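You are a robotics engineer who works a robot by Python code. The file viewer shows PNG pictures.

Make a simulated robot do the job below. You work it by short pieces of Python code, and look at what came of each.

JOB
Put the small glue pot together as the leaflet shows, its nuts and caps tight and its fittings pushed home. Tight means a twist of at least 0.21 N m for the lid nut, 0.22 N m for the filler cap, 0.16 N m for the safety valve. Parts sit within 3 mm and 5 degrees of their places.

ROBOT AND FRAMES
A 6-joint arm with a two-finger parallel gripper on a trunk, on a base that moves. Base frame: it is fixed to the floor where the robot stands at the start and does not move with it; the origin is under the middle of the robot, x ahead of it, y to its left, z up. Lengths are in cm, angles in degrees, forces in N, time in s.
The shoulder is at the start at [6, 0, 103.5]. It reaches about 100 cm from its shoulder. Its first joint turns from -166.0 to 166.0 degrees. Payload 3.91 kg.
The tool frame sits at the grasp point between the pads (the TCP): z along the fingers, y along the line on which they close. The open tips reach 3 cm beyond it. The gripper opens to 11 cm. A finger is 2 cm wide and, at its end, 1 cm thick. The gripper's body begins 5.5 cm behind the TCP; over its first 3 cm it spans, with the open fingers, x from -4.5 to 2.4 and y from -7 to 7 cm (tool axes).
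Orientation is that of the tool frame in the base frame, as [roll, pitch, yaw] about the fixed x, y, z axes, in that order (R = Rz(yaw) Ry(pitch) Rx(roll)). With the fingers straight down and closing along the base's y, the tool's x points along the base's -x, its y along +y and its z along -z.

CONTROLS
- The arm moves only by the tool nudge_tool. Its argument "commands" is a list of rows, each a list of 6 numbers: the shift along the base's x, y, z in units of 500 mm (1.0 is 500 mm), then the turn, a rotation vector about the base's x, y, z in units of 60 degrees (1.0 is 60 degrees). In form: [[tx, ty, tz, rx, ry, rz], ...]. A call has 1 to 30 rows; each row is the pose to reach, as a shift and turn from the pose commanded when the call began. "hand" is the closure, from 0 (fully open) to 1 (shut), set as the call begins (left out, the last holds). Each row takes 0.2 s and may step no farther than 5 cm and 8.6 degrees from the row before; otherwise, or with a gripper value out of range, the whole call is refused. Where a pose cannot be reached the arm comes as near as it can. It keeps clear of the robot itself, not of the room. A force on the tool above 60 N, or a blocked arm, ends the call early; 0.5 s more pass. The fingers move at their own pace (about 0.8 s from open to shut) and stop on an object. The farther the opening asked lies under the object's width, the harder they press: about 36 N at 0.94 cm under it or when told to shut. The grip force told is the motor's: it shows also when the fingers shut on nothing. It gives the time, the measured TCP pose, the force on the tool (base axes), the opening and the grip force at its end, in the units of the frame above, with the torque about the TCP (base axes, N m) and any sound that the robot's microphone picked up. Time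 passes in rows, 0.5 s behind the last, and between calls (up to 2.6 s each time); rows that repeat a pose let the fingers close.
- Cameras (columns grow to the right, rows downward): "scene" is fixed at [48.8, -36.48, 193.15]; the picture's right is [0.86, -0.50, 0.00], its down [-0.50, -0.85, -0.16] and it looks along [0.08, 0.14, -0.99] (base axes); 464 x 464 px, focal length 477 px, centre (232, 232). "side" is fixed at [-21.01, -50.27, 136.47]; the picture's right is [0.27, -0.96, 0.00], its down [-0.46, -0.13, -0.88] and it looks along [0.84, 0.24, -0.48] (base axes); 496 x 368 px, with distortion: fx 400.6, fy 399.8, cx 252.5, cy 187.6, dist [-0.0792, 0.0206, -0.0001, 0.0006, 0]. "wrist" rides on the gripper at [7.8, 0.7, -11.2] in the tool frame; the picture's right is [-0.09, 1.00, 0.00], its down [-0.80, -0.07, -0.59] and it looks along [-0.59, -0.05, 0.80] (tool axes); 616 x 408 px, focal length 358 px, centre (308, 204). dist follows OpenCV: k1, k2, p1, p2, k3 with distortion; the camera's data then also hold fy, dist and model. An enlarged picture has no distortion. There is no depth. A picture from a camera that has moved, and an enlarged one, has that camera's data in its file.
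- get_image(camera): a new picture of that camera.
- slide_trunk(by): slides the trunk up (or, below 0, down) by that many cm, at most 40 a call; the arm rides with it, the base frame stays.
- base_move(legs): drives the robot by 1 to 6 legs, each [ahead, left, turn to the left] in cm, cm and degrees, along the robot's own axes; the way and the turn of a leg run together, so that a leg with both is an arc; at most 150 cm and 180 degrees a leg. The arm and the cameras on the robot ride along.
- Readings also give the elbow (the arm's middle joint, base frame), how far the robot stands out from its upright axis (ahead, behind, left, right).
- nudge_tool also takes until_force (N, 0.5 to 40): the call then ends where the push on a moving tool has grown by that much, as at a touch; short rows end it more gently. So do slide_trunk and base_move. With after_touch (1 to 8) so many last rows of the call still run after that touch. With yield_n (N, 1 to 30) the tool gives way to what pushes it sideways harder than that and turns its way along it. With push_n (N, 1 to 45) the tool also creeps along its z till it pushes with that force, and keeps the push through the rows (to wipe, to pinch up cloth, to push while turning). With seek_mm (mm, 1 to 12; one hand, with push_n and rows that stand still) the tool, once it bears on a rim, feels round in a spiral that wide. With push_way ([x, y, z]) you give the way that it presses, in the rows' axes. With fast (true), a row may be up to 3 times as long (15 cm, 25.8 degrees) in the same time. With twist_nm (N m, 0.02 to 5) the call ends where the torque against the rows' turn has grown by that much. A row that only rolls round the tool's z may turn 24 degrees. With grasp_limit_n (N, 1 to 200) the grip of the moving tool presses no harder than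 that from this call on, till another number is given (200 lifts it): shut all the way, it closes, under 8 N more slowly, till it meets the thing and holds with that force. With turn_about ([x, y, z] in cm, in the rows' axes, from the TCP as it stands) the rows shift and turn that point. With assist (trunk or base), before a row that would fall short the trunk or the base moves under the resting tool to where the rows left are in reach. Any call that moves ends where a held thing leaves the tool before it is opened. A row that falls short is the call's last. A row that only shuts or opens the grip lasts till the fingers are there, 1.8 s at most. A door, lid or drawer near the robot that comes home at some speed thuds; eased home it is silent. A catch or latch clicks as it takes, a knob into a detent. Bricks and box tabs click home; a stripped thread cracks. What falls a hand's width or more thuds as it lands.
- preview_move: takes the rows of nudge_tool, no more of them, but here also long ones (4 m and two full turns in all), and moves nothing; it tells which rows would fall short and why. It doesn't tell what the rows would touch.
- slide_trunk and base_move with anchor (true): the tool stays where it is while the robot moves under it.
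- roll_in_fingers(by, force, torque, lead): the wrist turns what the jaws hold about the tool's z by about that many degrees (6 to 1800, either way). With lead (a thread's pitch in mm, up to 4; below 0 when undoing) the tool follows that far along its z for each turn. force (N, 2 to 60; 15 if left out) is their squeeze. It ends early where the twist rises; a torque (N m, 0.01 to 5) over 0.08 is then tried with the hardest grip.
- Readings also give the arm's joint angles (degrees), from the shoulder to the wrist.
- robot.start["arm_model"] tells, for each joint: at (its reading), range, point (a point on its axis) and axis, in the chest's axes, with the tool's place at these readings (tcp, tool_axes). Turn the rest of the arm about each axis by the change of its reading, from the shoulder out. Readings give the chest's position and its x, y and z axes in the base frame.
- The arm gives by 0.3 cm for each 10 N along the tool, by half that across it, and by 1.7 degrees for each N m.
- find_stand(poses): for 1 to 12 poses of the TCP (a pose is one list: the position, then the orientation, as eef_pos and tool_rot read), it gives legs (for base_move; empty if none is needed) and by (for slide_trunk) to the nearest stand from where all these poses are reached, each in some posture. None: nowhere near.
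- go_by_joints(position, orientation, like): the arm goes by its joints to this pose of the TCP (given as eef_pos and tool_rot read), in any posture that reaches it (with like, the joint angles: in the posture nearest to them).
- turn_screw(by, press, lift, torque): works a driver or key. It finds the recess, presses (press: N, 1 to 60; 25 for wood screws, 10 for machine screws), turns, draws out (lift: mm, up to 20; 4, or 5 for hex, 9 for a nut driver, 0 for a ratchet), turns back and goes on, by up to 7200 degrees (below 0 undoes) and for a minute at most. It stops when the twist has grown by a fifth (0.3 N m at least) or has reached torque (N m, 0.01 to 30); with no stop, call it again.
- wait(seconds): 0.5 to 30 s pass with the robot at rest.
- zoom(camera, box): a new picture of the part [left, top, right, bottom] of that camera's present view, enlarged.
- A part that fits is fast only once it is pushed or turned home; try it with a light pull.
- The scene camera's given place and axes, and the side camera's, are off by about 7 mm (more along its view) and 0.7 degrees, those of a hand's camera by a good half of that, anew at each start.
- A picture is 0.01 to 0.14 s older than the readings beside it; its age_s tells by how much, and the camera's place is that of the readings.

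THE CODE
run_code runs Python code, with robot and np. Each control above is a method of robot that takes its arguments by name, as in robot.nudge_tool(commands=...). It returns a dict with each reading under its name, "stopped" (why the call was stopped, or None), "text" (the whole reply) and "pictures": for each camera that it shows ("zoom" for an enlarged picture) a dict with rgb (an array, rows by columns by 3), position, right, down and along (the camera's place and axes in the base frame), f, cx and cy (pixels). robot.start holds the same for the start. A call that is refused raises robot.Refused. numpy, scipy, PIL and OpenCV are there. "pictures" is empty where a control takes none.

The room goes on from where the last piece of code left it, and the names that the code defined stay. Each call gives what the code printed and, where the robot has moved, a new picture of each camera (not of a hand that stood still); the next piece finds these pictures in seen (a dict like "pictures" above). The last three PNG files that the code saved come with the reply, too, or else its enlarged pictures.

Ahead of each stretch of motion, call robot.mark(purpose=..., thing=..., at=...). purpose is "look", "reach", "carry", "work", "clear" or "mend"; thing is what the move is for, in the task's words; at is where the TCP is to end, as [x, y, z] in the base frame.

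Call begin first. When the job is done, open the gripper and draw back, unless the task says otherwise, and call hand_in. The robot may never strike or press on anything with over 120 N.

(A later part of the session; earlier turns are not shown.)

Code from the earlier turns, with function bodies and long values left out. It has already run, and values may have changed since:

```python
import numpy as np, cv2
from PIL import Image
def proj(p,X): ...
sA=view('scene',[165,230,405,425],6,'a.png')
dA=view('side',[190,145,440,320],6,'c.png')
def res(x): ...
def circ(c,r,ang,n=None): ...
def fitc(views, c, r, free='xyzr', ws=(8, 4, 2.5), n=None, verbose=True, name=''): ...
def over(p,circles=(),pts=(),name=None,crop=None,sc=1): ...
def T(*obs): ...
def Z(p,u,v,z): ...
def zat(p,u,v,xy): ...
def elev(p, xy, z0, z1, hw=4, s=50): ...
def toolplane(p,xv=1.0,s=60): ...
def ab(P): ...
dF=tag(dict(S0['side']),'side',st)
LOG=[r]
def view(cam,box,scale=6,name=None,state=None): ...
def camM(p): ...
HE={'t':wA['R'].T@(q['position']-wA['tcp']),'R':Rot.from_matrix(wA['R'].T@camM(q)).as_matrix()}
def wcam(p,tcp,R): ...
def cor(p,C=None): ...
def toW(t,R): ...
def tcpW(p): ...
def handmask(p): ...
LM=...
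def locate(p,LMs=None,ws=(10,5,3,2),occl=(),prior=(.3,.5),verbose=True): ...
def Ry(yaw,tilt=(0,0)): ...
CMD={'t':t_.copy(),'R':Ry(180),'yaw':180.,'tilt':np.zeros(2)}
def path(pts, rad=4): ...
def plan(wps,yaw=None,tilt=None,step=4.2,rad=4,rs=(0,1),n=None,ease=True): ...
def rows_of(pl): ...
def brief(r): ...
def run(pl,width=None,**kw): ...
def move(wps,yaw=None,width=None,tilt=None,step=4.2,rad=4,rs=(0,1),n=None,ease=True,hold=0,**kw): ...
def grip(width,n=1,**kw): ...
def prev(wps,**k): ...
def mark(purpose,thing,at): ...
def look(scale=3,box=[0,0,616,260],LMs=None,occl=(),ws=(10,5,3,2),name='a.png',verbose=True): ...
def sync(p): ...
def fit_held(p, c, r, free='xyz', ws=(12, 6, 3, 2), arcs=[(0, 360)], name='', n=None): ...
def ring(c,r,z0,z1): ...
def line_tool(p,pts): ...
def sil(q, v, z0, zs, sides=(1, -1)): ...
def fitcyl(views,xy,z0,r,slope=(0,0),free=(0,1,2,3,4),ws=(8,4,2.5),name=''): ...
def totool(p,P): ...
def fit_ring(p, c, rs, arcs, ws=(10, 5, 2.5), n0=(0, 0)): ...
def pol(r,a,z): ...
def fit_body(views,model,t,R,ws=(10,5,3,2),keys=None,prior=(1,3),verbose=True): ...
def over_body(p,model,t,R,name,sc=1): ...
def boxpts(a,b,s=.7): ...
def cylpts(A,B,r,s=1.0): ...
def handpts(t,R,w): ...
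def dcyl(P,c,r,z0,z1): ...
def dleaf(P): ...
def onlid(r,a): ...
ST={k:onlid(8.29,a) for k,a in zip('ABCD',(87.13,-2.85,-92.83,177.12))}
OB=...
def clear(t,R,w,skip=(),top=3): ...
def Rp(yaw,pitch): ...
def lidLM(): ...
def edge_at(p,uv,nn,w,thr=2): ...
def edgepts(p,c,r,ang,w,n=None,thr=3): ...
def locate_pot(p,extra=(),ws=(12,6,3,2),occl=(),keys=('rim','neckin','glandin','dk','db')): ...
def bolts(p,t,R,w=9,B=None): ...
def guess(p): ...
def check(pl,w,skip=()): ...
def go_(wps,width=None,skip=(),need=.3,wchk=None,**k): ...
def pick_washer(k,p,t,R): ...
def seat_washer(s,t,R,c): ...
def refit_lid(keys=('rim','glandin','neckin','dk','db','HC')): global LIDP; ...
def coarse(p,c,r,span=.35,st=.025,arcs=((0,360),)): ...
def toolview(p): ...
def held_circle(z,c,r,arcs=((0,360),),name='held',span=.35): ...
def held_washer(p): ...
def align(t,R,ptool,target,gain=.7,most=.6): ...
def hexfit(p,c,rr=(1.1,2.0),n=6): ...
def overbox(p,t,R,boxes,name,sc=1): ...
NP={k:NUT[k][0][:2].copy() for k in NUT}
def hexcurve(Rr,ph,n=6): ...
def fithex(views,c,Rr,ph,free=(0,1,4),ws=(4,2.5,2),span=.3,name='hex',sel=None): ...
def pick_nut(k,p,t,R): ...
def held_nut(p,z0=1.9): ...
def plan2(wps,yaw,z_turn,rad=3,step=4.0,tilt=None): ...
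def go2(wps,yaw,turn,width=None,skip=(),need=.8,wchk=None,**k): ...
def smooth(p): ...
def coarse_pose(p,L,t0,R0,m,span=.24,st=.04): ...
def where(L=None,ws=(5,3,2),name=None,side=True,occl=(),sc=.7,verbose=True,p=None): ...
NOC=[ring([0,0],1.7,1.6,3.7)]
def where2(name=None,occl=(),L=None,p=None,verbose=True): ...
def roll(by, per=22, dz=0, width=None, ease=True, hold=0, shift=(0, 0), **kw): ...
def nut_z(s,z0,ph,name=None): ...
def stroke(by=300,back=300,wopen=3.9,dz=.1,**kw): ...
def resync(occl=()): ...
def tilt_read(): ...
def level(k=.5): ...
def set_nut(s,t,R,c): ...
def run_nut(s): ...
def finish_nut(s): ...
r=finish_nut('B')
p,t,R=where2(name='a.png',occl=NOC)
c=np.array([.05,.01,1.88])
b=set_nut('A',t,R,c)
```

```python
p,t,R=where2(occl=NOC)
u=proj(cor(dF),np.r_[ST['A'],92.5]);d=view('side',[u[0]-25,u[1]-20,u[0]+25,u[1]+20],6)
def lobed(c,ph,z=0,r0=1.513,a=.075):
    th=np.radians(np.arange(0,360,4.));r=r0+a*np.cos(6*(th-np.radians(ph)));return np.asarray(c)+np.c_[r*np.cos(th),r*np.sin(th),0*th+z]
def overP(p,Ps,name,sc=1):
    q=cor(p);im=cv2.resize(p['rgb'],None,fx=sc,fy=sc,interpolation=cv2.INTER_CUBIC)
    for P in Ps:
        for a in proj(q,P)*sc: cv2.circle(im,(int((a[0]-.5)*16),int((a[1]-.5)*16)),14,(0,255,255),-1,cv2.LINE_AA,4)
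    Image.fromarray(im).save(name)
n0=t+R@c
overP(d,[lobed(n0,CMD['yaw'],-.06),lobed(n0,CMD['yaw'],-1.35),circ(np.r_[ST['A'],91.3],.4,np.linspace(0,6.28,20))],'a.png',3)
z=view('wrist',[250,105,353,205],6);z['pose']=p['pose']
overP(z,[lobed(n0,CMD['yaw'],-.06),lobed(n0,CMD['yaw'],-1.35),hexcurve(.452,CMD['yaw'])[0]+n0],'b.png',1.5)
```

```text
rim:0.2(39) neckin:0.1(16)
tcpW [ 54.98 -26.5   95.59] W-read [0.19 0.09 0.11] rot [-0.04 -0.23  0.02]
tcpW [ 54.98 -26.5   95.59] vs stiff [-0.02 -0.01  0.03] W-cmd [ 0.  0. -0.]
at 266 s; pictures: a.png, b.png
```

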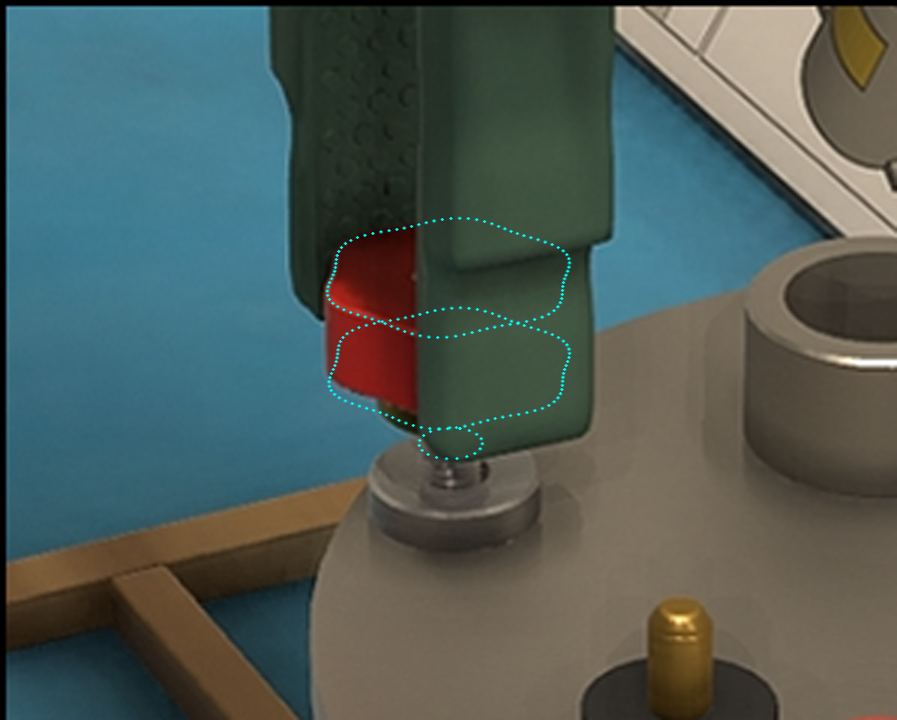

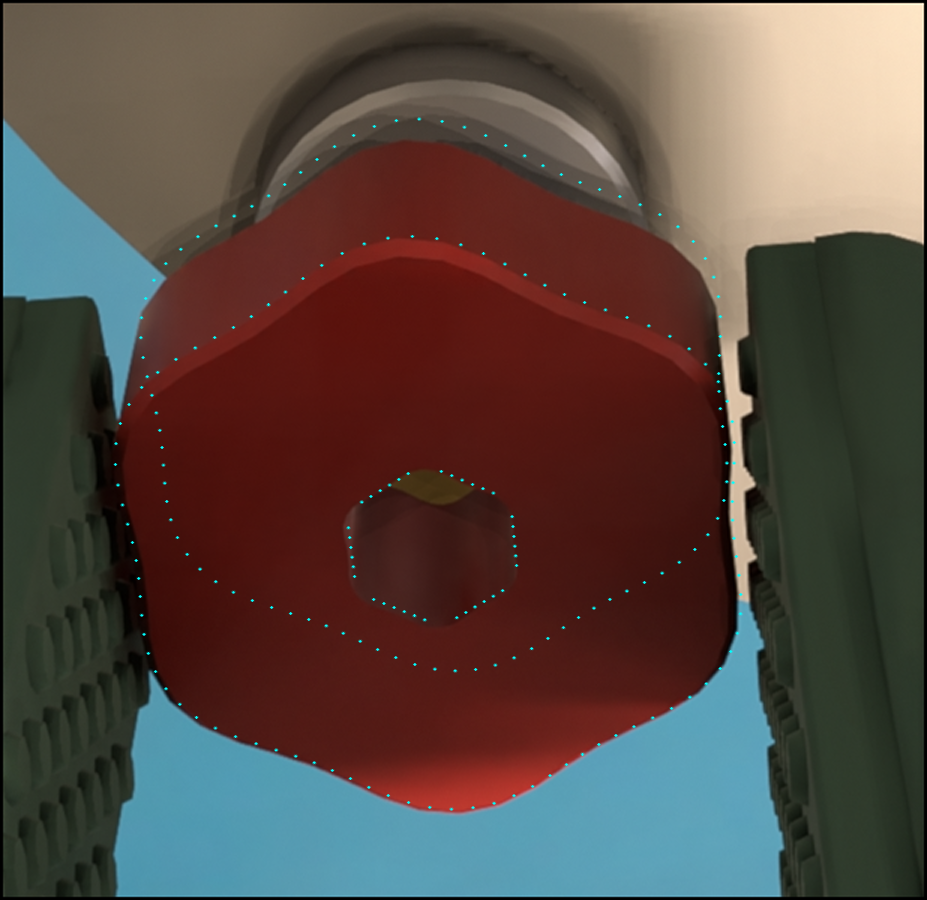

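```python
g=t[:2]+.8*np.array([-.055,-.06])
move([np.r_[g,t[2]-.03],np.r_[g,94.5]],n=8,rad=.03,ease=False,until_force=4)
p,t,R=where2(occl=NOC,verbose=False,name='a.png');b=t+R@(c+[0,0,1.84]);print('nut bottom',b,ST['A']);CMD['t']=t.copy();CMD.pop('lost',None)
```

```text
| time=267.5 pos=[54.69, -26.73, 94.84] rot=[179.9, 0.2, -49.8] force=[-1.9, 1.0, -0.7] moment=[0.05, 0.1, -0.02] width=3.08 force=36.2 joint angles=[25.0, 26.9, 0.0, 107.0, 0.0, 46.3, -155.3] STOP: stopped in row 5: the force on the tool changed by as much as was asked; the commanded pose now lies on the row's line, as far along as the tool got
  > joints allow a turn about the tool's z of: [320.0, -10.0]
  > stopped in row 5: the force on the tool changed by as much as was asked; the commanded pose now lies on the row's line, as far along as the tool got
tcpW [ 54.93 -26.57  95.1 ] vs stiff [-0.01 -0.01  0.03] W-cmd [0.11 0.01 0.14]
nut bottom [ 54.95 -26.61  91.38] [ 54.94 -26.56]
at 268 s; pictures: scene, wrist, side, a.png
```

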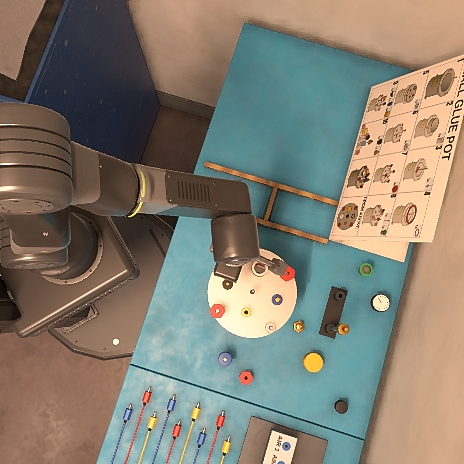

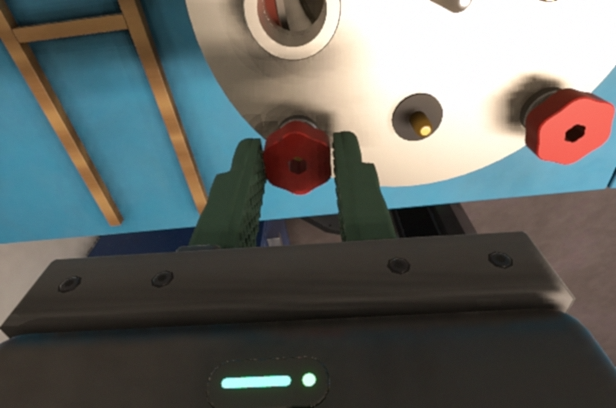

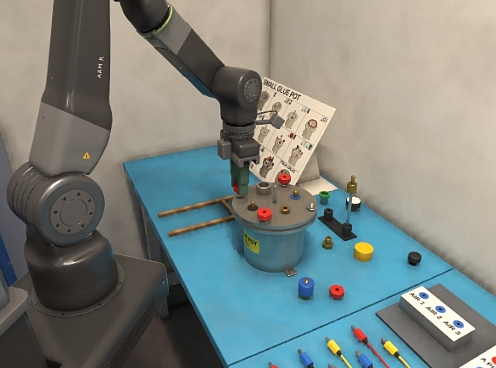

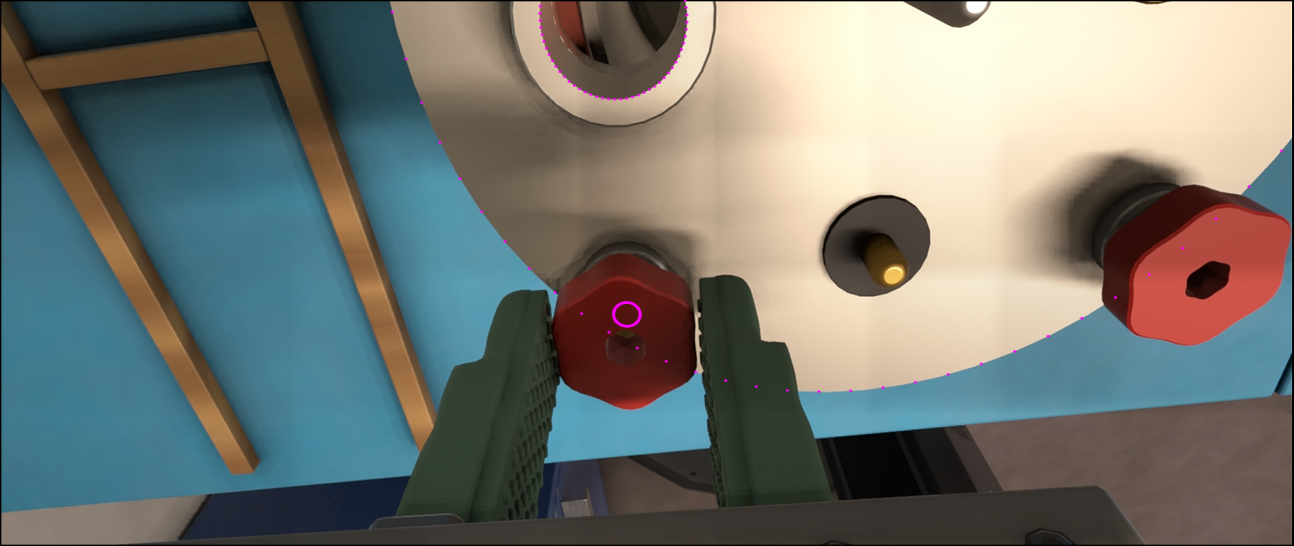

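```python
r=run_nut('A');zz=nut_z('A',92.82,CMD['yaw'],'b.png')
if not r['stopped'] and zz<92.95:
    r=finish_nut('A')
```

```text
| time=271.1 pos=[54.65, -26.69, 94.78] rot=[-179.9, 0.3, 10.2] force=[-2.0, -1.5, 1.4] moment=[-0.02, 0.0, 0.03] width=3.08 force=35.5 joint angles=[25.0, 27.1, 0.0, 107.2, -0.3, 45.9, 145.1]  
  > joints allow a turn about the tool's z of: [20.0, -310.0]
| time=271.9 pos=[54.88, -26.55, 94.72] rot=[-179.9, 0.4, 10.1] force=[0.3, 0.1, 0.5] moment=[0.0, -0.01, 0.0] width=3.89 force=0.0 joint angles=[24.9, 27.3, 0.0, 107.0, -0.3, 45.9, 145.3]  
  > mean force: [-1.2, -0.37, 1.13]
  > joints allow a turn about the tool's z of: [20.0, -310.0]
| time=275.1 pos=[54.73, -26.67, 94.87] rot=[179.8, 0.2, -49.6] force=[-0.1, -1.1, -0.1] moment=[0.02, -0.03, 0.0] width=3.89 force=0.1 joint angles=[25.0, 27.2, 0.0, 107.1, -0.2, 46.0, -155.3]  
  > joints allow a turn about the tool's z of: [320.0, -10.0]
| time=275.6 pos=[54.72, -26.63, 94.91] rot=[179.6, 0.3, -50.0] force=[-1.5, 2.2, 2.5] moment=[0.04, 0.0, -0.01] width=3.08 force=36.1 joint angles=[25.0, 27.2, 0.0, 107.0, -0.2, 46.2, -154.9]  
  > mean force: [-0.57, -0.26, 0.37]
  > joints allow a turn about the tool's z of: [320.0, -10.0]
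| time=279.2 pos=[54.61, -26.64, 94.67] rot=[179.8, 0.3, 10.1] force=[-1.2, -1.9, 5.1] moment=[-0.04, 0.01, 0.01] width=3.08 force=36.1 joint angles=[24.9, 27.2, 0.0, 107.3, -0.5, 45.5, 145.3]  
  > joints allow a turn about the tool's z of: [20.0, -310.0]
| time=280.6 pos=[54.58, -26.66, 94.62] rot=[179.8, 0.3, 10.0] force=[0.0, 0.1, 0.4] moment=[0.01, 0.0, 0.01] width=3.89 force=0.0 joint angles=[25.0, 27.2, 0.0, 107.4, -0.4, 45.5, 145.3]  
  > mean force: [-0.37, 1.08, 0.98]
  > joints allow a turn about the tool's z of: [20.0, -310.0]
| time=283.8 pos=[54.62, -26.67, 94.68] rot=[179.7, 0.3, -49.6] force=[-0.1, -0.3, -0.3] moment=[0.03, -0.04, 0.0] width=3.89 force=0.0 joint angles=[25.1, 27.3, 0.0, 107.1, -0.2, 46.0, -155.3]  
  > joints allow a turn about the tool's z of: [320.0, -10.0]
| time=284.6 pos=[54.87, -26.74, 94.75] rot=[-180.0, -0.1, -49.7] force=[1.9, 1.9, 0.3] moment=[0.0, -0.06, -0.01] width=3.08 force=35.8 joint angles=[25.1, 27.2, 0.0, 107.3, -0.1, 45.4, -155.3]  
  > mean force: [0.89, 0.64, -0.27]
  > joints allow a turn about the tool's z of: [320.0, -10.0]
| time=288.1 pos=[54.81, -26.61, 94.6] rot=[180.0, 0.0, 10.1] force=[1.8, 0.9, 5.2] moment=[0.0, 0.01, 0.01] width=3.08 force=36.0 joint angles=[25.0, 27.4, 0.0, 107.2, -0.1, 45.3, 144.8]  
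  > joints allow a turn about the tool's z of: [20.0, -310.0]
nut top z 92.83 (score 51)
| time=289.3 pos=[54.75, -26.67, 94.5] rot=[180.0, 0.1, 10.0] force=[-0.1, 0.2, 0.0] moment=[-0.01, -0.01, -0.01] width=3.86 force=0.1 joint angles=[25.1, 27.4, 0.0, 107.3, -0.1, 45.3, 145.0]  
  > mean force: [0.3, 0.3, 0.91]
  > joints allow a turn about the tool's z of: [20.0, -310.0]
| time=292.6 pos=[54.74, -26.87, 94.7] rot=[179.9, 0.4, -49.6] force=[0.1, -0.3, 0.7] moment=[0.0, -0.01, 0.0] width=3.86 force=0.1 joint angles=[25.2, 27.4, 0.0, 106.9, 0.1, 46.0, -155.5]  
  > joints allow a turn about the tool's z of: [320.0, -10.0]
| time=308.6 pos=[54.72, -26.59, 94.65] rot=[-179.8, -0.3, 89.9] force=[-0.6, 0.6, -0.6] moment=[-0.01, -0.02, 0.01] width=4.86 force=0.1 joint angles=[25.2, 27.3, 0.0, 107.1, 0.3, 45.9, 64.6] STOP: the twist at the wrist rose to the torque asked for
  > mean force: [0.26, 0.28, -0.08]
  > fingers rolled: 205.0
  > strokes: 3
  > stopped: the twist at the wrist rose to the torque asked for
stopped: the twist at the wrist rose to the torque asked for
at 309 s; pictures: scene, wrist, side, b.png
```

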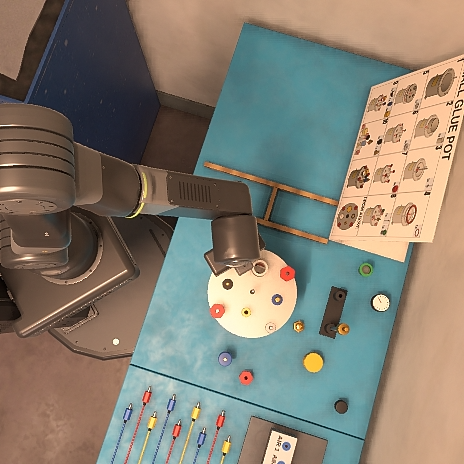

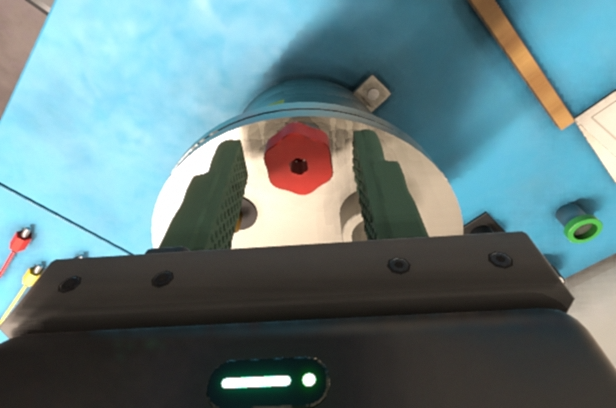

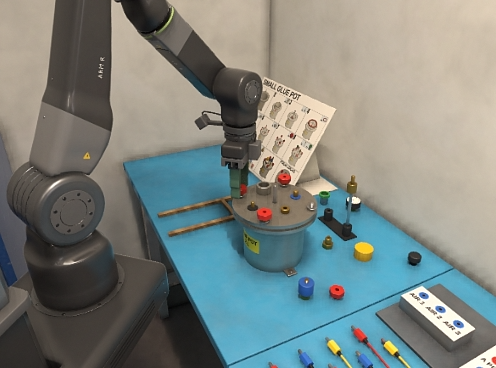

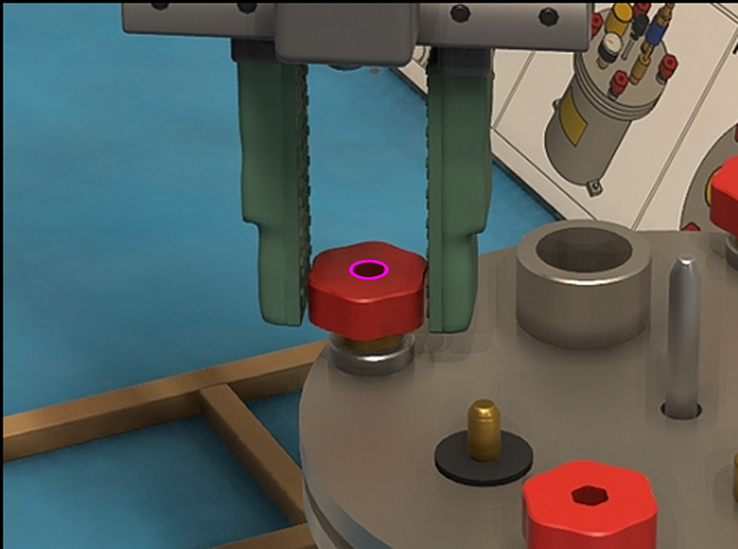

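```python
p,t,R=resync(NOC);print(CMD['yaw'])
mark('reach','lid nut',np.r_[NP['N3'],79.75])
go2([t+[0,0,5.5],np.r_[NP['N3'],99.5],np.r_[NP['N3'],82.3]],141.2,(.12,.55),width=4.2,skip=('N3','nutA'),rad=3.5,need=.5)
p,t,R=where();nut_z('A',92.75,30)
pick_nut('N3',p,t,R)
mark('carry','lid nut',np.r_[ST['C'],95.0])
go2([np.r_[NP['N3'],98],np.r_[ST['C'],98],np.r_[ST['C'],96.0]],291,(.25,.93),skip=('sC',),rad=3.5,tilt=(0,0))
p,t,R=where2(name='a.png',occl=NOC)
z=view('wrist',[250,110,353,210],6);h=fithex([toolview(z)],[0,0,1.87],.452,0,free=(0,1,4),ws=(6,3,2));c=h[:3];z['pose']=p['pose']
print('misfit',ST['C']-(t+R@(c+[0,0,1.8]))[:2])
u=proj(cor(dF),np.r_[ST['C'],92.5]);d=view('side',[u[0]-25,u[1]-20,u[0]+25,u[1]+20],6);n0=t+R@c
overP(d,[lobed(n0,CMD['yaw'],-.06),lobed(n0,CMD['yaw'],-1.1),circ(np.r_[ST['C'],91.3],.4,np.linspace(0,6.28,20))],'b.png',3)
```

```text
tcpW [ 54.92 -26.47  94.81] vs stiff [ 0. -0. -0.] W-cmd [ 0.07 -0.03  0.04]
89.9
clearance [((2.2, 'finger', 'neck'), 0), ((2.4, 'finger', 'shaft'), 4), ((2.8, 'finger', 'reg'), 13)] rows 15
| time=312.0 pos=[43.65, -50.9, 81.95] rot=[-179.7, -0.4, 141.3] force=[-0.1, -0.3, -0.1] moment=[0.02, -0.02, -0.03] width=4.19 force=0.1 joint angles=[58.9, 52.5, 0.0, 88.6, -0.6, 39.1, -19.7]  
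  > joints allow a turn about the tool's z of: [190.0, -150.0]
regtop:0.3(24) bolts [0.84 0.52]
tcpW [ 43.76 -50.86  82.08] -guess [-0.02 -0.02 -0.06  0.02 -0.01  0.  ] W-cmd [-0.11  0.02 -0.22] rot [0.04 0.49 0.1 ]
nut top z 92.74 (score 65)
hex [43.915, -50.924, 77.84, 0.452, 21.303] med 0.28 n 36
shift [ 0.19 -0.07]
| time=313.5 pos=[43.71, -51.09, 79.77] rot=[-179.7, -0.5, 141.3] force=[-0.9, -0.8, -0.1] moment=[-0.01, 0.01, 0.01] width=4.19 force=0.0 joint angles=[58.8, 55.2, 0.0, 88.1, -0.7, 36.9, -19.6]  
  > joints allow a turn about the tool's z of: [190.0, -150.0]
| time=314.5 pos=[43.83, -51.16, 79.74] rot=[-179.8, -0.3, 141.4] force=[0.4, 0.2, 2.4] moment=[-0.05, 0.0, 0.02] width=3.1 force=36.8 joint angles=[58.9, 55.1, 0.0, 88.1, -0.5, 36.9, -19.7]  
  > mean force: [0.3, -0.16, 1.21]
  > joints allow a turn about the tool's z of: [190.0, -150.0]
clearance [((2.7, 'finger', 'flange'), 22), ((2.8, 'finger', 'reg'), 0), ((3.0, 'finger', 'reg'), 1)] rows 23
| time=319.6 pos=[54.09, -43.45, 96.05] rot=[-179.8, -0.2, -68.9] force=[-0.2, 0.4, -0.8] moment=[-0.05, 0.0, 0.0] width=3.1 force=36.2 joint angles=[44.0, 36.5, 0.0, 87.7, 0.1, 55.4, -155.3]  
  > joints allow a turn about the tool's z of: [320.0, -10.0]
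rim:0.3(55) glandin:0.5(18) regtop:0.1(24)
tcpW [ 54.32 -43.38  96.21] W-read [0.23 0.07 0.16] rot [0.01 0.   0.24]
tcpW [ 54.32 -43.38  96.21] vs stiff [ 0.03 -0.01  0.02] W-cmd [ 0.21 -0.26  0.21]
hex [0.21, 0.007, 1.87, 0.452, -0.139] med 0.36 n 36
misfit [-0.3   0.47]
at 320 s; pictures: scene, wrist, side, a.png, b.png
```

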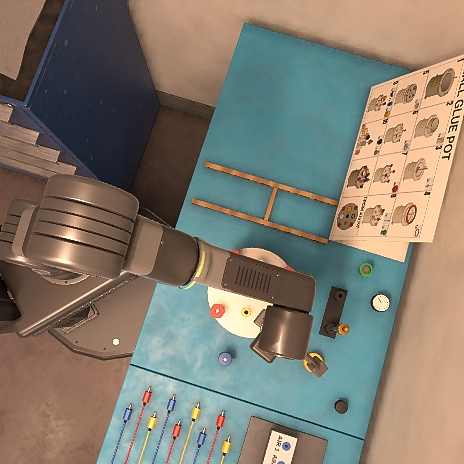

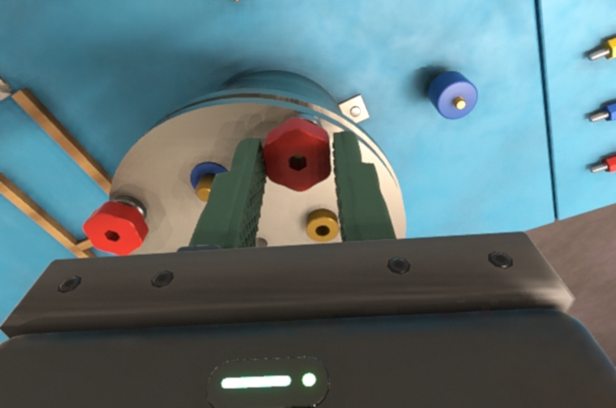

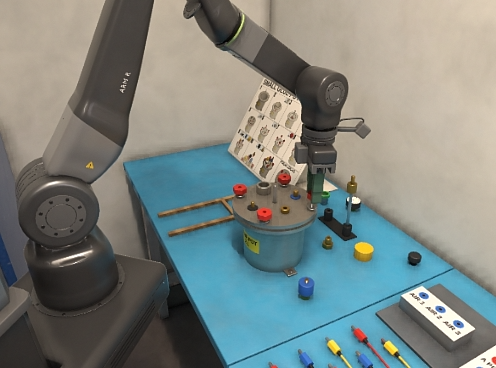

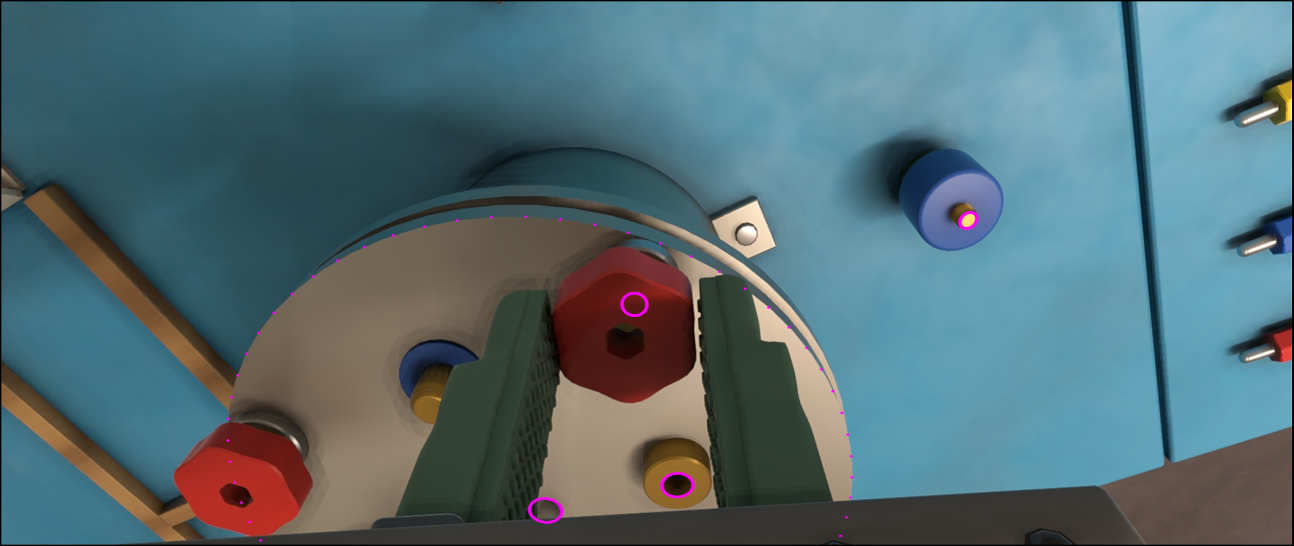

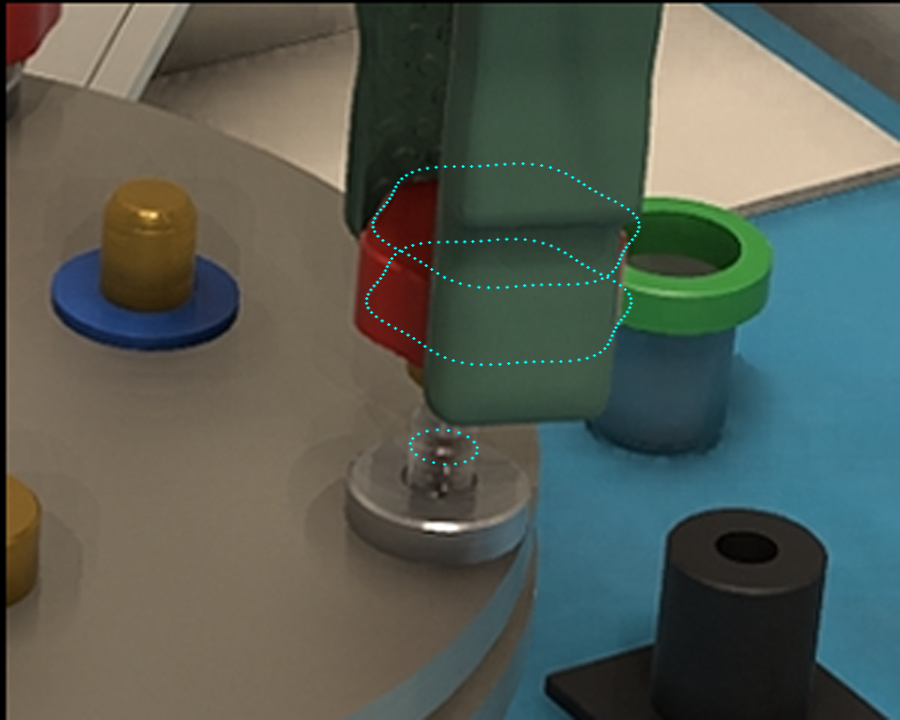

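```python
def along_ray(c,z): d=np.asarray(c)-HE['t'];return HE['t']+d*(z-HE['t'][2])/d[2]
c=along_ray(h[:3],2.12);print(c)
g,e=align(t,R,c+[0,0,1.8],ST['C'],gain=.8)
move([np.r_[g,95.98]],n=2,hold=1)
p,t,R=where2(occl=NOC);print('misfit',ST['C']-(t+R@(c+[0,0,1.8]))[:2])
d=view('side',[u[0]-25,u[1]-20,u[0]+25,u[1]+20],6);n0=t+R@c
overP(d,[lobed(n0,CMD['yaw'],-.06),lobed(n0,CMD['yaw'],-1.1),circ(np.r_[ST['C'],91.3],.4,np.linspace(0,6.28,20))],'b.png',3)
```

```text
[ 0.07 -0.01  2.12]
misfit [-0.26  0.33]
| time=320.3 pos=[53.95, -43.13, 95.79] rot=[-179.7, -0.2, -68.8] force=[1.1, 0.0, -0.4] moment=[0.0, 0.0, -0.02] width=3.1 force=36.1 joint angles=[44.0, 36.4, 0.0, 88.4, 0.1, 54.7, -155.2]  
  > joints allow a turn about the tool's z of: [320.0, -10.0]
rim:0.3(55) glandin:0.5(20) regtop:0.2(24)
tcpW [ 54.11 -43.15  95.95] W-read [ 0.16 -0.02  0.16] rot [-0.02  0.05  0.14]
tcpW [ 54.11 -43.15  95.95] vs stiff [ 0.02 -0.    0.  ] W-cmd [-0.   -0.03 -0.03]
misfit [-0.05  0.09]
at 320 s; pictures: scene, wrist, side, b.png
```

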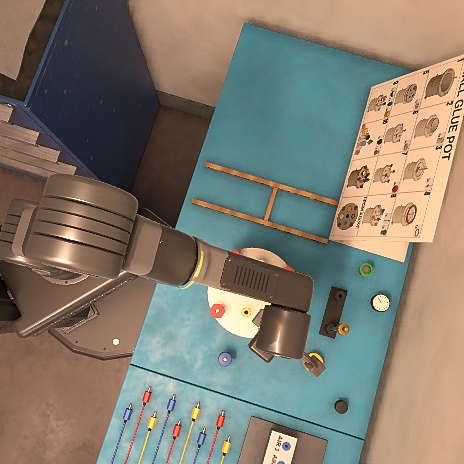

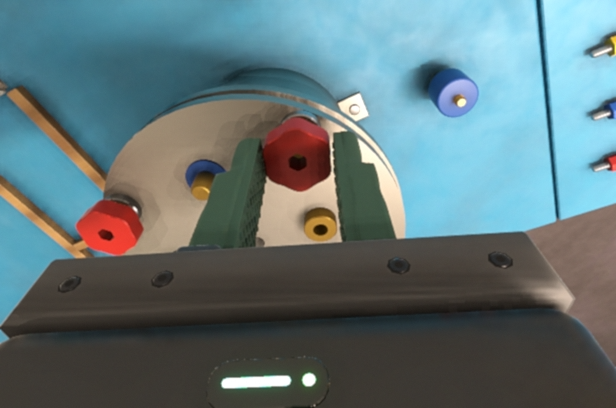

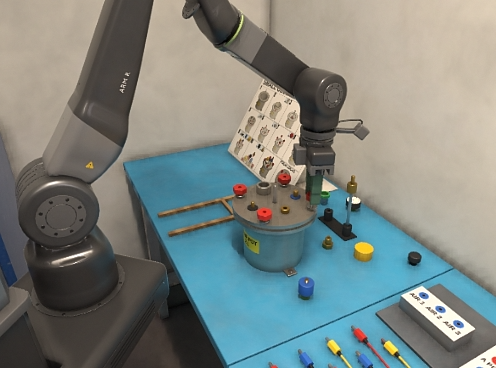

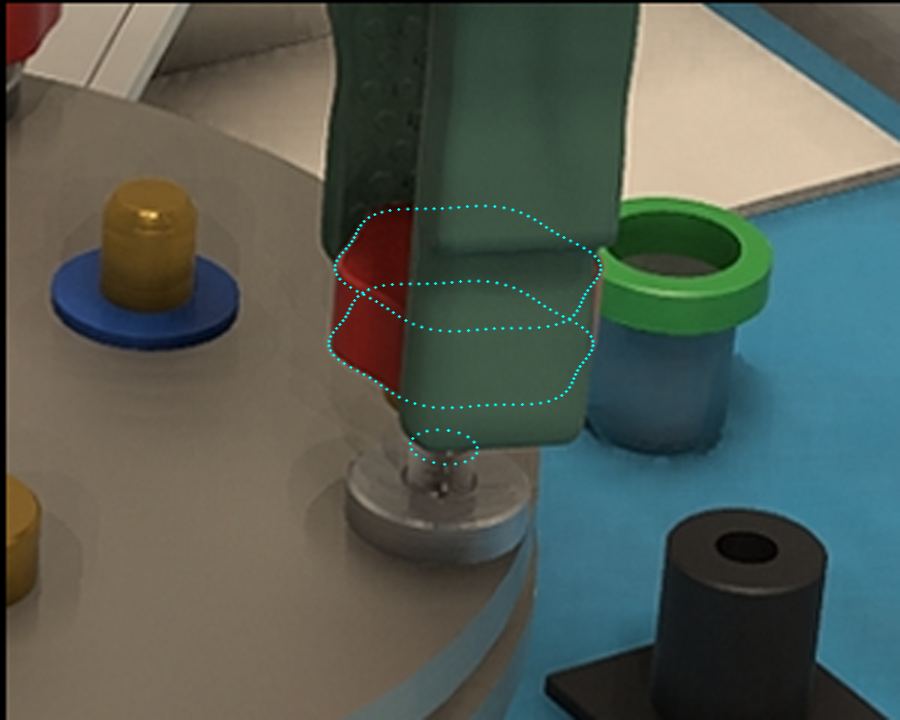

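```python
g,e=align(t,R,c+[0,0,1.8],ST['C'],gain=.8)
move([np.r_[g,t[2]-.08],np.r_[g,94.7]],n=8,rad=.05,ease=False,until_force=3)
p,t,R=where2(occl=NOC,verbose=False);b=t+R@(c+[0,0,1.84]);print('nut bottom',b,ST['C']);CMD['t']=t.copy();CMD.pop('lost',None)
Image.fromarray(p['rgb'][::3,::3]).save('b.png')
if b[2]<91.5:
    mark('work','lid nut',np.r_[ST['C'],94.5])
    r=roll(300,push_n=3,twist_nm=.12)
    if not r['stopped']: r=stroke(dz=-.1,push_n=3,twist_nm=.12)
    if not r['stopped']: r=stroke(push_n=3,twist_nm=.12)
    zz=nut_z('C',92.82,CMD['yaw'],'b.png')
    if not r['stopped'] and zz<92.95: r=finish_nut('C')
```

```text
misfit [-0.05  0.09]
| time=322.1 pos=[53.78, -42.99, 95.08] rot=[-179.7, -0.2, -68.8] force=[0.8, 1.7, -1.0] moment=[-0.03, -0.02, 0.01] width=3.1 force=36.3 joint angles=[44.0, 37.0, 0.0, 89.0, 0.1, 53.6, -155.2] STOP: stopped in row 7: the force on the tool changed by as much as was asked; the commanded pose now lies on the row's line, as far along as the tool got
  > joints allow a turn about the tool's z of: [320.0, -10.0]
  > stopped in row 7: the force on the tool changed by as much as was asked; the commanded pose now lies on the row's line, as far along as the tool got
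tcpW [ 54.07 -43.02  95.2 ] vs stiff [0.01 0.   0.  ] W-cmd [ 0.16 -0.18  0.  ]
nut bottom [ 54.13 -43.09  91.24] [ 54.11 -43.12]
| time=325.8 pos=[53.68, -43.28, 94.88] rot=[-179.8, 0.0, -8.9] force=[-2.7, -2.2, 2.0] moment=[0.01, 0.02, 0.0] width=3.1 force=36.0 joint angles=[44.1, 37.3, 0.0, 88.7, 0.0, 54.0, 144.8]  
  > joints allow a turn about the tool's z of: [20.0, -310.0]
| time=328.3 pos=[53.7, -43.08, 94.94] rot=[-179.7, 0.1, -8.9] force=[-1.1, 0.8, 0.4] moment=[0.0, -0.02, -0.04] width=3.9 force=0.0 joint angles=[44.1, 37.3, 0.0, 88.9, 0.1, 54.0, 144.7]  
  > mean force: [0.03, 0.08, -0.34]
  > joints allow a turn about the tool's z of: [20.0, -310.0]
| time=331.6 pos=[53.77, -43.01, 94.79] rot=[-179.8, 0.0, -68.9] force=[0.2, 0.0, -0.1] moment=[-0.02, -0.02, 0.02] width=3.9 force=0.1 joint angles=[44.0, 37.4, 0.0, 89.1, 0.0, 53.4, -155.2]  
  > joints allow a turn about the tool's z of: [320.0, -10.0]
| time=332.3 pos=[53.81, -42.97, 94.84] rot=[-179.8, 0.0, -68.9] force=[0.0, -0.7, 0.4] moment=[0.02, 0.0, 0.01] width=3.08 force=35.6 joint angles=[43.9, 37.4, 0.0, 89.0, 0.1, 53.5, -155.1]  
  > mean force: [0.18, -0.06, 0.06]
  > joints allow a turn about the tool's z of: [320.0, -10.0]
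| time=335.9 pos=[53.69, -43.2, 94.71] rot=[179.9, 0.0, -8.9] force=[-3.3, -7.0, 0.4] moment=[0.0, 0.0, 0.04] width=3.08 force=35.8 joint angles=[44.0, 37.5, 0.0, 89.0, -0.1, 53.4, 144.9]  
  > joints allow a turn about the tool's z of: [20.0, -310.0]
| time=337.5 pos=[53.68, -43.19, 94.67] rot=[-180.0, 0.0, -9.0] force=[0.6, -0.2, -0.5] moment=[0.04, -0.01, 0.0] width=3.87 force=0.1 joint angles=[44.2, 37.5, 0.0, 88.9, 0.0, 53.6, 144.8]  
  > mean force: [0.45, 0.61, -0.62]
  > joints allow a turn about the tool's z of: [20.0, -310.0]
| time=340.7 pos=[53.75, -43.0, 94.52] rot=[-179.8, -0.1, -68.8] force=[0.0, 0.0, 0.0] moment=[-0.02, 0.03, 0.04] width=3.87 force=0.1 joint angles=[44.0, 37.3, 0.0, 89.3, 0.2, 53.1, -155.3]  
  > joints allow a turn about the tool's z of: [320.0, -10.0]
| time=341.5 pos=[53.8, -43.02, 94.55] rot=[-179.6, 0.0, -68.8] force=[1.6, 1.3, 0.1] moment=[0.04, -0.09, 0.03] width=3.09 force=36.1 joint angles=[44.0, 37.3, 0.0, 89.2, 0.4, 53.2, -155.4]  
  > mean force: [1.42, 0.41, 0.02]
  > joints allow a turn about the tool's z of: [320.0, -10.0]
| time=345.1 pos=[53.56, -43.19, 94.68] rot=[-180.0, 0.0, -8.9] force=[-2.9, -5.4, 1.3] moment=[-0.18, 0.11, 0.04] width=3.09 force=35.8 joint angles=[44.1, 37.5, 0.0, 89.1, -0.1, 53.2, 145.0]  
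  > joints allow a turn about the tool's z of: [20.0, -310.0]
nut top z 92.83 (score 61)
| time=346.7 pos=[53.57, -43.19, 94.65] rot=[-180.0, 0.0, -9.0] force=[-0.5, 0.8, -0.3] moment=[-0.01, 0.02, -0.04] width=3.86 force=0.1 joint angles=[44.2, 37.6, 0.0, 89.1, 0.0, 53.3, 144.9]  
  > mean force: [-0.52, -0.59, -0.26]
  > joints allow a turn about the tool's z of: [20.0, -310.0]
| time=349.9 pos=[53.81, -43.13, 94.42] rot=[180.0, 0.1, -68.7] force=[0.5, -0.6, 0.2] moment=[-0.01, 0.01, 0.02] width=3.86 force=0.0 joint angles=[43.9, 37.6, 0.0, 89.0, -0.1, 53.3, -155.2]  
  > joints allow a turn about the tool's z of: [320.0, -10.0]
| time=375.9 pos=[53.92, -43.44, 94.51] rot=[-179.9, -0.3, 131.4] force=[0.5, 0.7, -0.2] moment=[-0.02, -0.03, 0.01] width=4.82 force=0.0 joint angles=[44.0, 37.9, 0.0, 88.4, -0.1, 53.9, 4.7] STOP: the twist at the wrist rose to the torque asked for
  > mean force: [-0.2, -0.09, -0.26]
  > fingers rolled: 269.0
  > strokes: 4
  > stopped: the twist at the wrist rose to the torque asked for
stopped: the twist at the wrist rose to the torque asked for
at 376 s; pictures: scene, wrist, side, b.png
```

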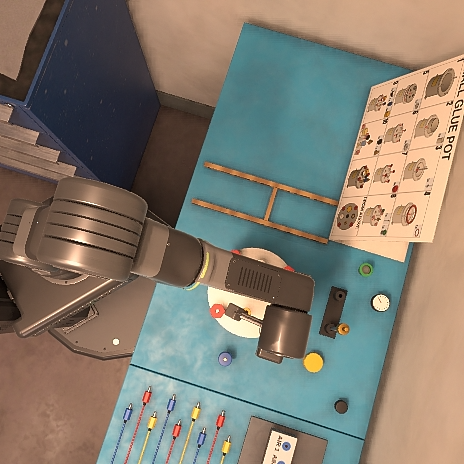

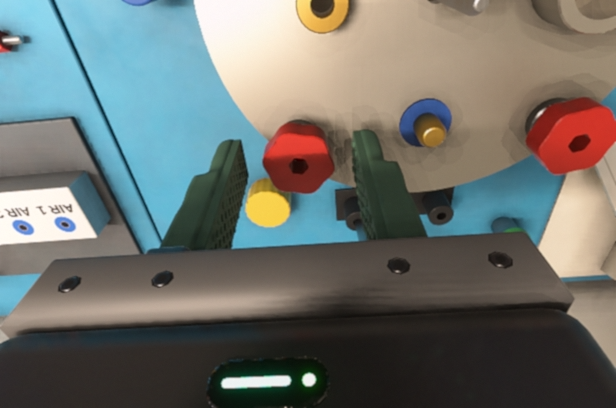

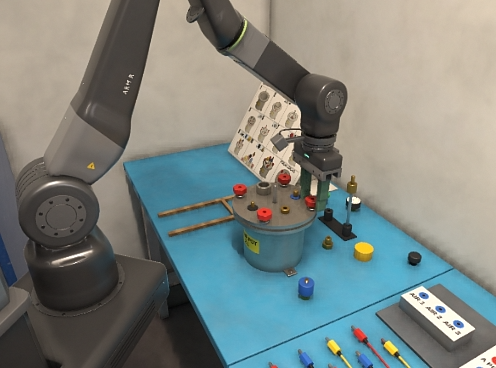

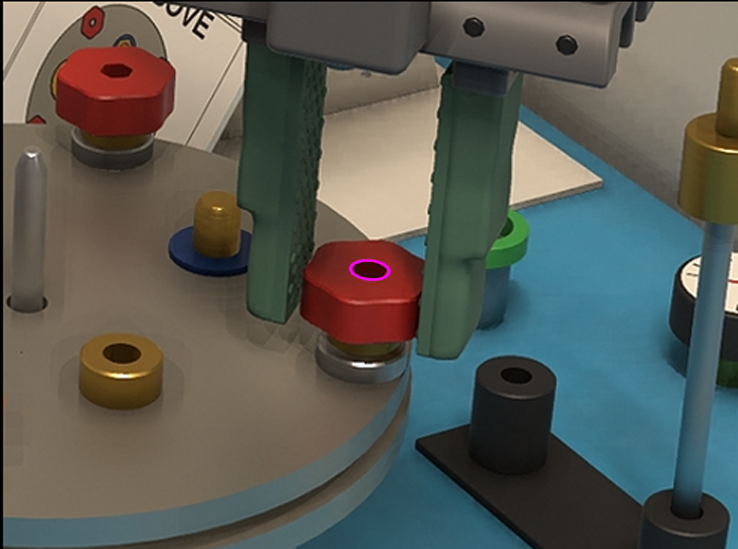

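```python
p,t,R=resync(NOC);print(CMD['yaw'])
DS=np.array([66.8,-51.27])
mark('reach','dip tube',np.r_[DS,91.8])
go2([t+[0,0,4.5],np.r_[DS,99],np.r_[DS,97.3]],132,(.2,.8),width=4.2,skip=('nutC',),rad=2.5,need=.5,step=3.5)
for k in('sA','sB','sC','sD'):LM.pop(k,None)
p,t,R=where2(name='a.png');nut_z('C',92.75,30)
d=view('side',[325,165,385,245],6)
v=fitcyl([(d,80,88.3),(p,80,84),(dA,80,88.3),(sA,80.5,84)],[66.9,-51.15],85,.4,slope=(.022,.02),name='tube',ws=(6,3,2))
sk=fitc([p,sA,(dA,60,300)],[66.75,-51.3,79.2],1.17,ws=(6,3,2),name='socket')
over(d,[sk,np.r_[v[0]+v[2]*6,v[1]+v[3]*6,91.0,1.2],np.r_[v[0]+v[2]*4,v[1]+v[3]*4,89.0,1.2]],name='b.png',sc=2);
```

```text
tcpW [ 54.08 -43.11  94.73] vs stiff [0.   0.   0.02] W-cmd [0.03 0.18 0.1 ]
131.4
clearance [((2.0, 'finger', 'dip'), 7), ((2.0, 'finger', 'nipB'), 0), ((2.5, 'finger', 'dip'), 6)] rows 8
| time=377.9 pos=[66.7, -51.4, 97.08] rot=[-179.9, -0.3, 131.9] force=[-0.1, -0.3, 0.2] moment=[0.0, 0.01, 0.02] width=4.2 force=0.0 joint angles=[41.3, 51.6, 0.0, 57.3, 0.0, 71.3, 6.8]  
  > joints allow a turn about the tool's z of: [160.0, -180.0]
gauge:0.1(32) strain:0.1(38)
tcpW [ 66.82 -51.22  97.26] W-read [0.12 0.18 0.18] rot [ 0.11  0.02 -0.03]
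tcpW [ 66.82 -51.22  97.26] vs stiff [0.   0.   0.01] W-cmd [ 0.02  0.05 -0.04]
nut top z 92.76 (score 102)
tube [66.95, -51.203, 0.018, 0.018, 0.399] med 0.17 inl 0.98 n 192
socket [66.805, -51.373, 79.102, 1.139] med 0.24 inl 0.90 n 266
at 378 s; pictures: scene, wrist, side, a.png, b.png
```

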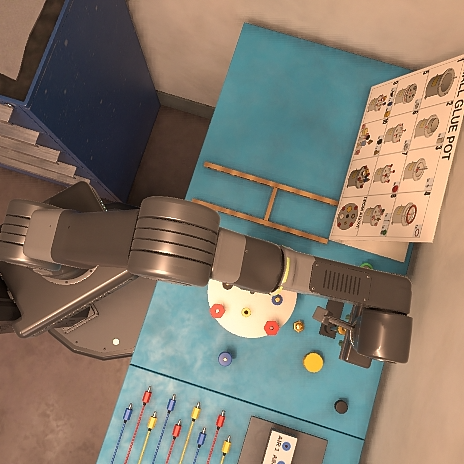

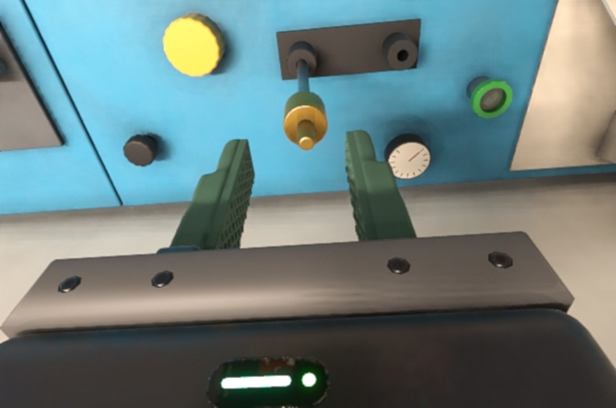

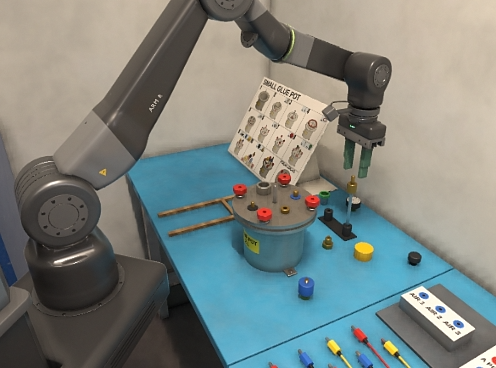

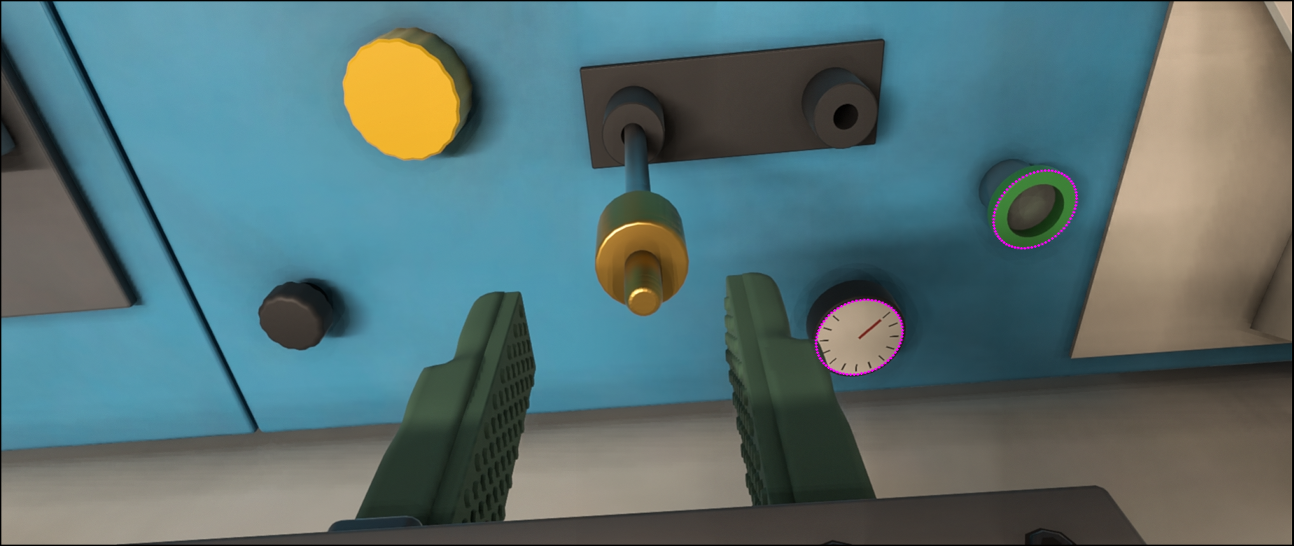

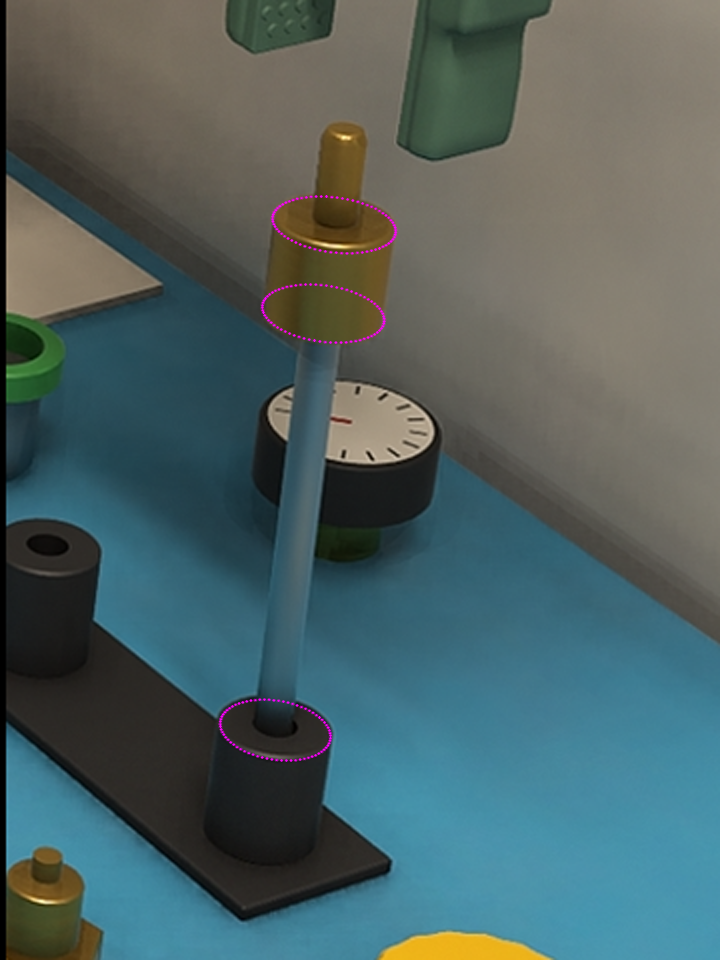

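```python
CMD['t']=t.copy();DS=np.array([66.83,-51.31])
move([np.r_[DS,91.85]],step=2.2)
grip(0)
GL=lidLM()['glandin'];print(GL)
OB.pop('dip');OB.pop('diphead')
mark('carry','dip tube',np.r_[GL[:2],94.2])
go2([np.r_[DS,110.8],np.r_[GL[:2],110.8],np.r_[GL[:2],107.6]],140,(.4,.9),rad=3,step=3.6)
p,t,R=where2(name='a.png',occl=[ring([0,0],1.4,-1.5,3.2),ring([0,0],.55,3,15.6)])
d=view('side',[255,125,325,225],6,'b.png');z=view('wrist',[250,30,353,130],6,'c.png');z['pose']=p['pose']
v=fitcyl([(d,95.5,103.5),(d,92.5,94),(z,92.6,97)],t[:2],92.1,.4,name='tube',ws=(10,5,2.5))
```

```text
| time=379.2 pos=[66.61, -51.49, 91.72] rot=[-179.9, -0.2, 131.9] force=[-0.1, 0.1, 0.2] moment=[0.04, 0.02, -0.01] width=4.2 force=0.1 joint angles=[41.4, 55.4, 0.0, 59.5, 0.0, 65.2, 6.7]  
  > joints allow a turn about the tool's z of: [160.0, -180.0]
| time=380.4 pos=[66.59, -51.5, 91.72] rot=[-180.0, -0.5, 131.9] force=[0.0, -0.3, 0.0] moment=[0.03, 0.03, 0.0] width=2.27 force=35.8 joint angles=[41.5, 55.5, 0.0, 59.2, 0.1, 65.6, 6.6]  
  > mean force: [-0.04, 0.21, 0.16]
  > joints allow a turn about the tool's z of: [160.0, -180.0]
[ 51.28 -37.75  91.3    0.45]
clearance [((10.0, 'finger', 'flange'), 0), ((10.2, 'finger', 'flange'), 1), ((10.2, 'finger', 'shaft'), 13)] rows 14
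| time=383.6 pos=[51.13, -37.93, 107.61] rot=[180.0, -0.4, 139.7] force=[1.0, 0.9, -0.4] moment=[0.01, 0.0, 0.01] width=2.27 force=36.0 joint angles=[41.4, 20.9, 0.0, 89.8, -0.1, 69.6, -1.2]  
  > joints allow a turn about the tool's z of: [170.0, -170.0]
rim:0.2(64) HC:0.1(17) neckin:0.1(30) strain:0.2(19) regtop:0.2(24)
tcpW [ 51.28 -37.74 107.56] W-read [ 0.15  0.19 -0.05] rot [0.   0.06 0.12]
tcpW [ 51.28 -37.74 107.56] vs stiff [0.01 0.01 0.  ] W-cmd [-0.    0.01 -0.04]
tube [51.298, -37.729, -0.002, -0.002, 0.394] med 0.22 inl 0.99 n 147
at 384 s; pictures: scene, wrist, side, a.png, b.png, c.png
```

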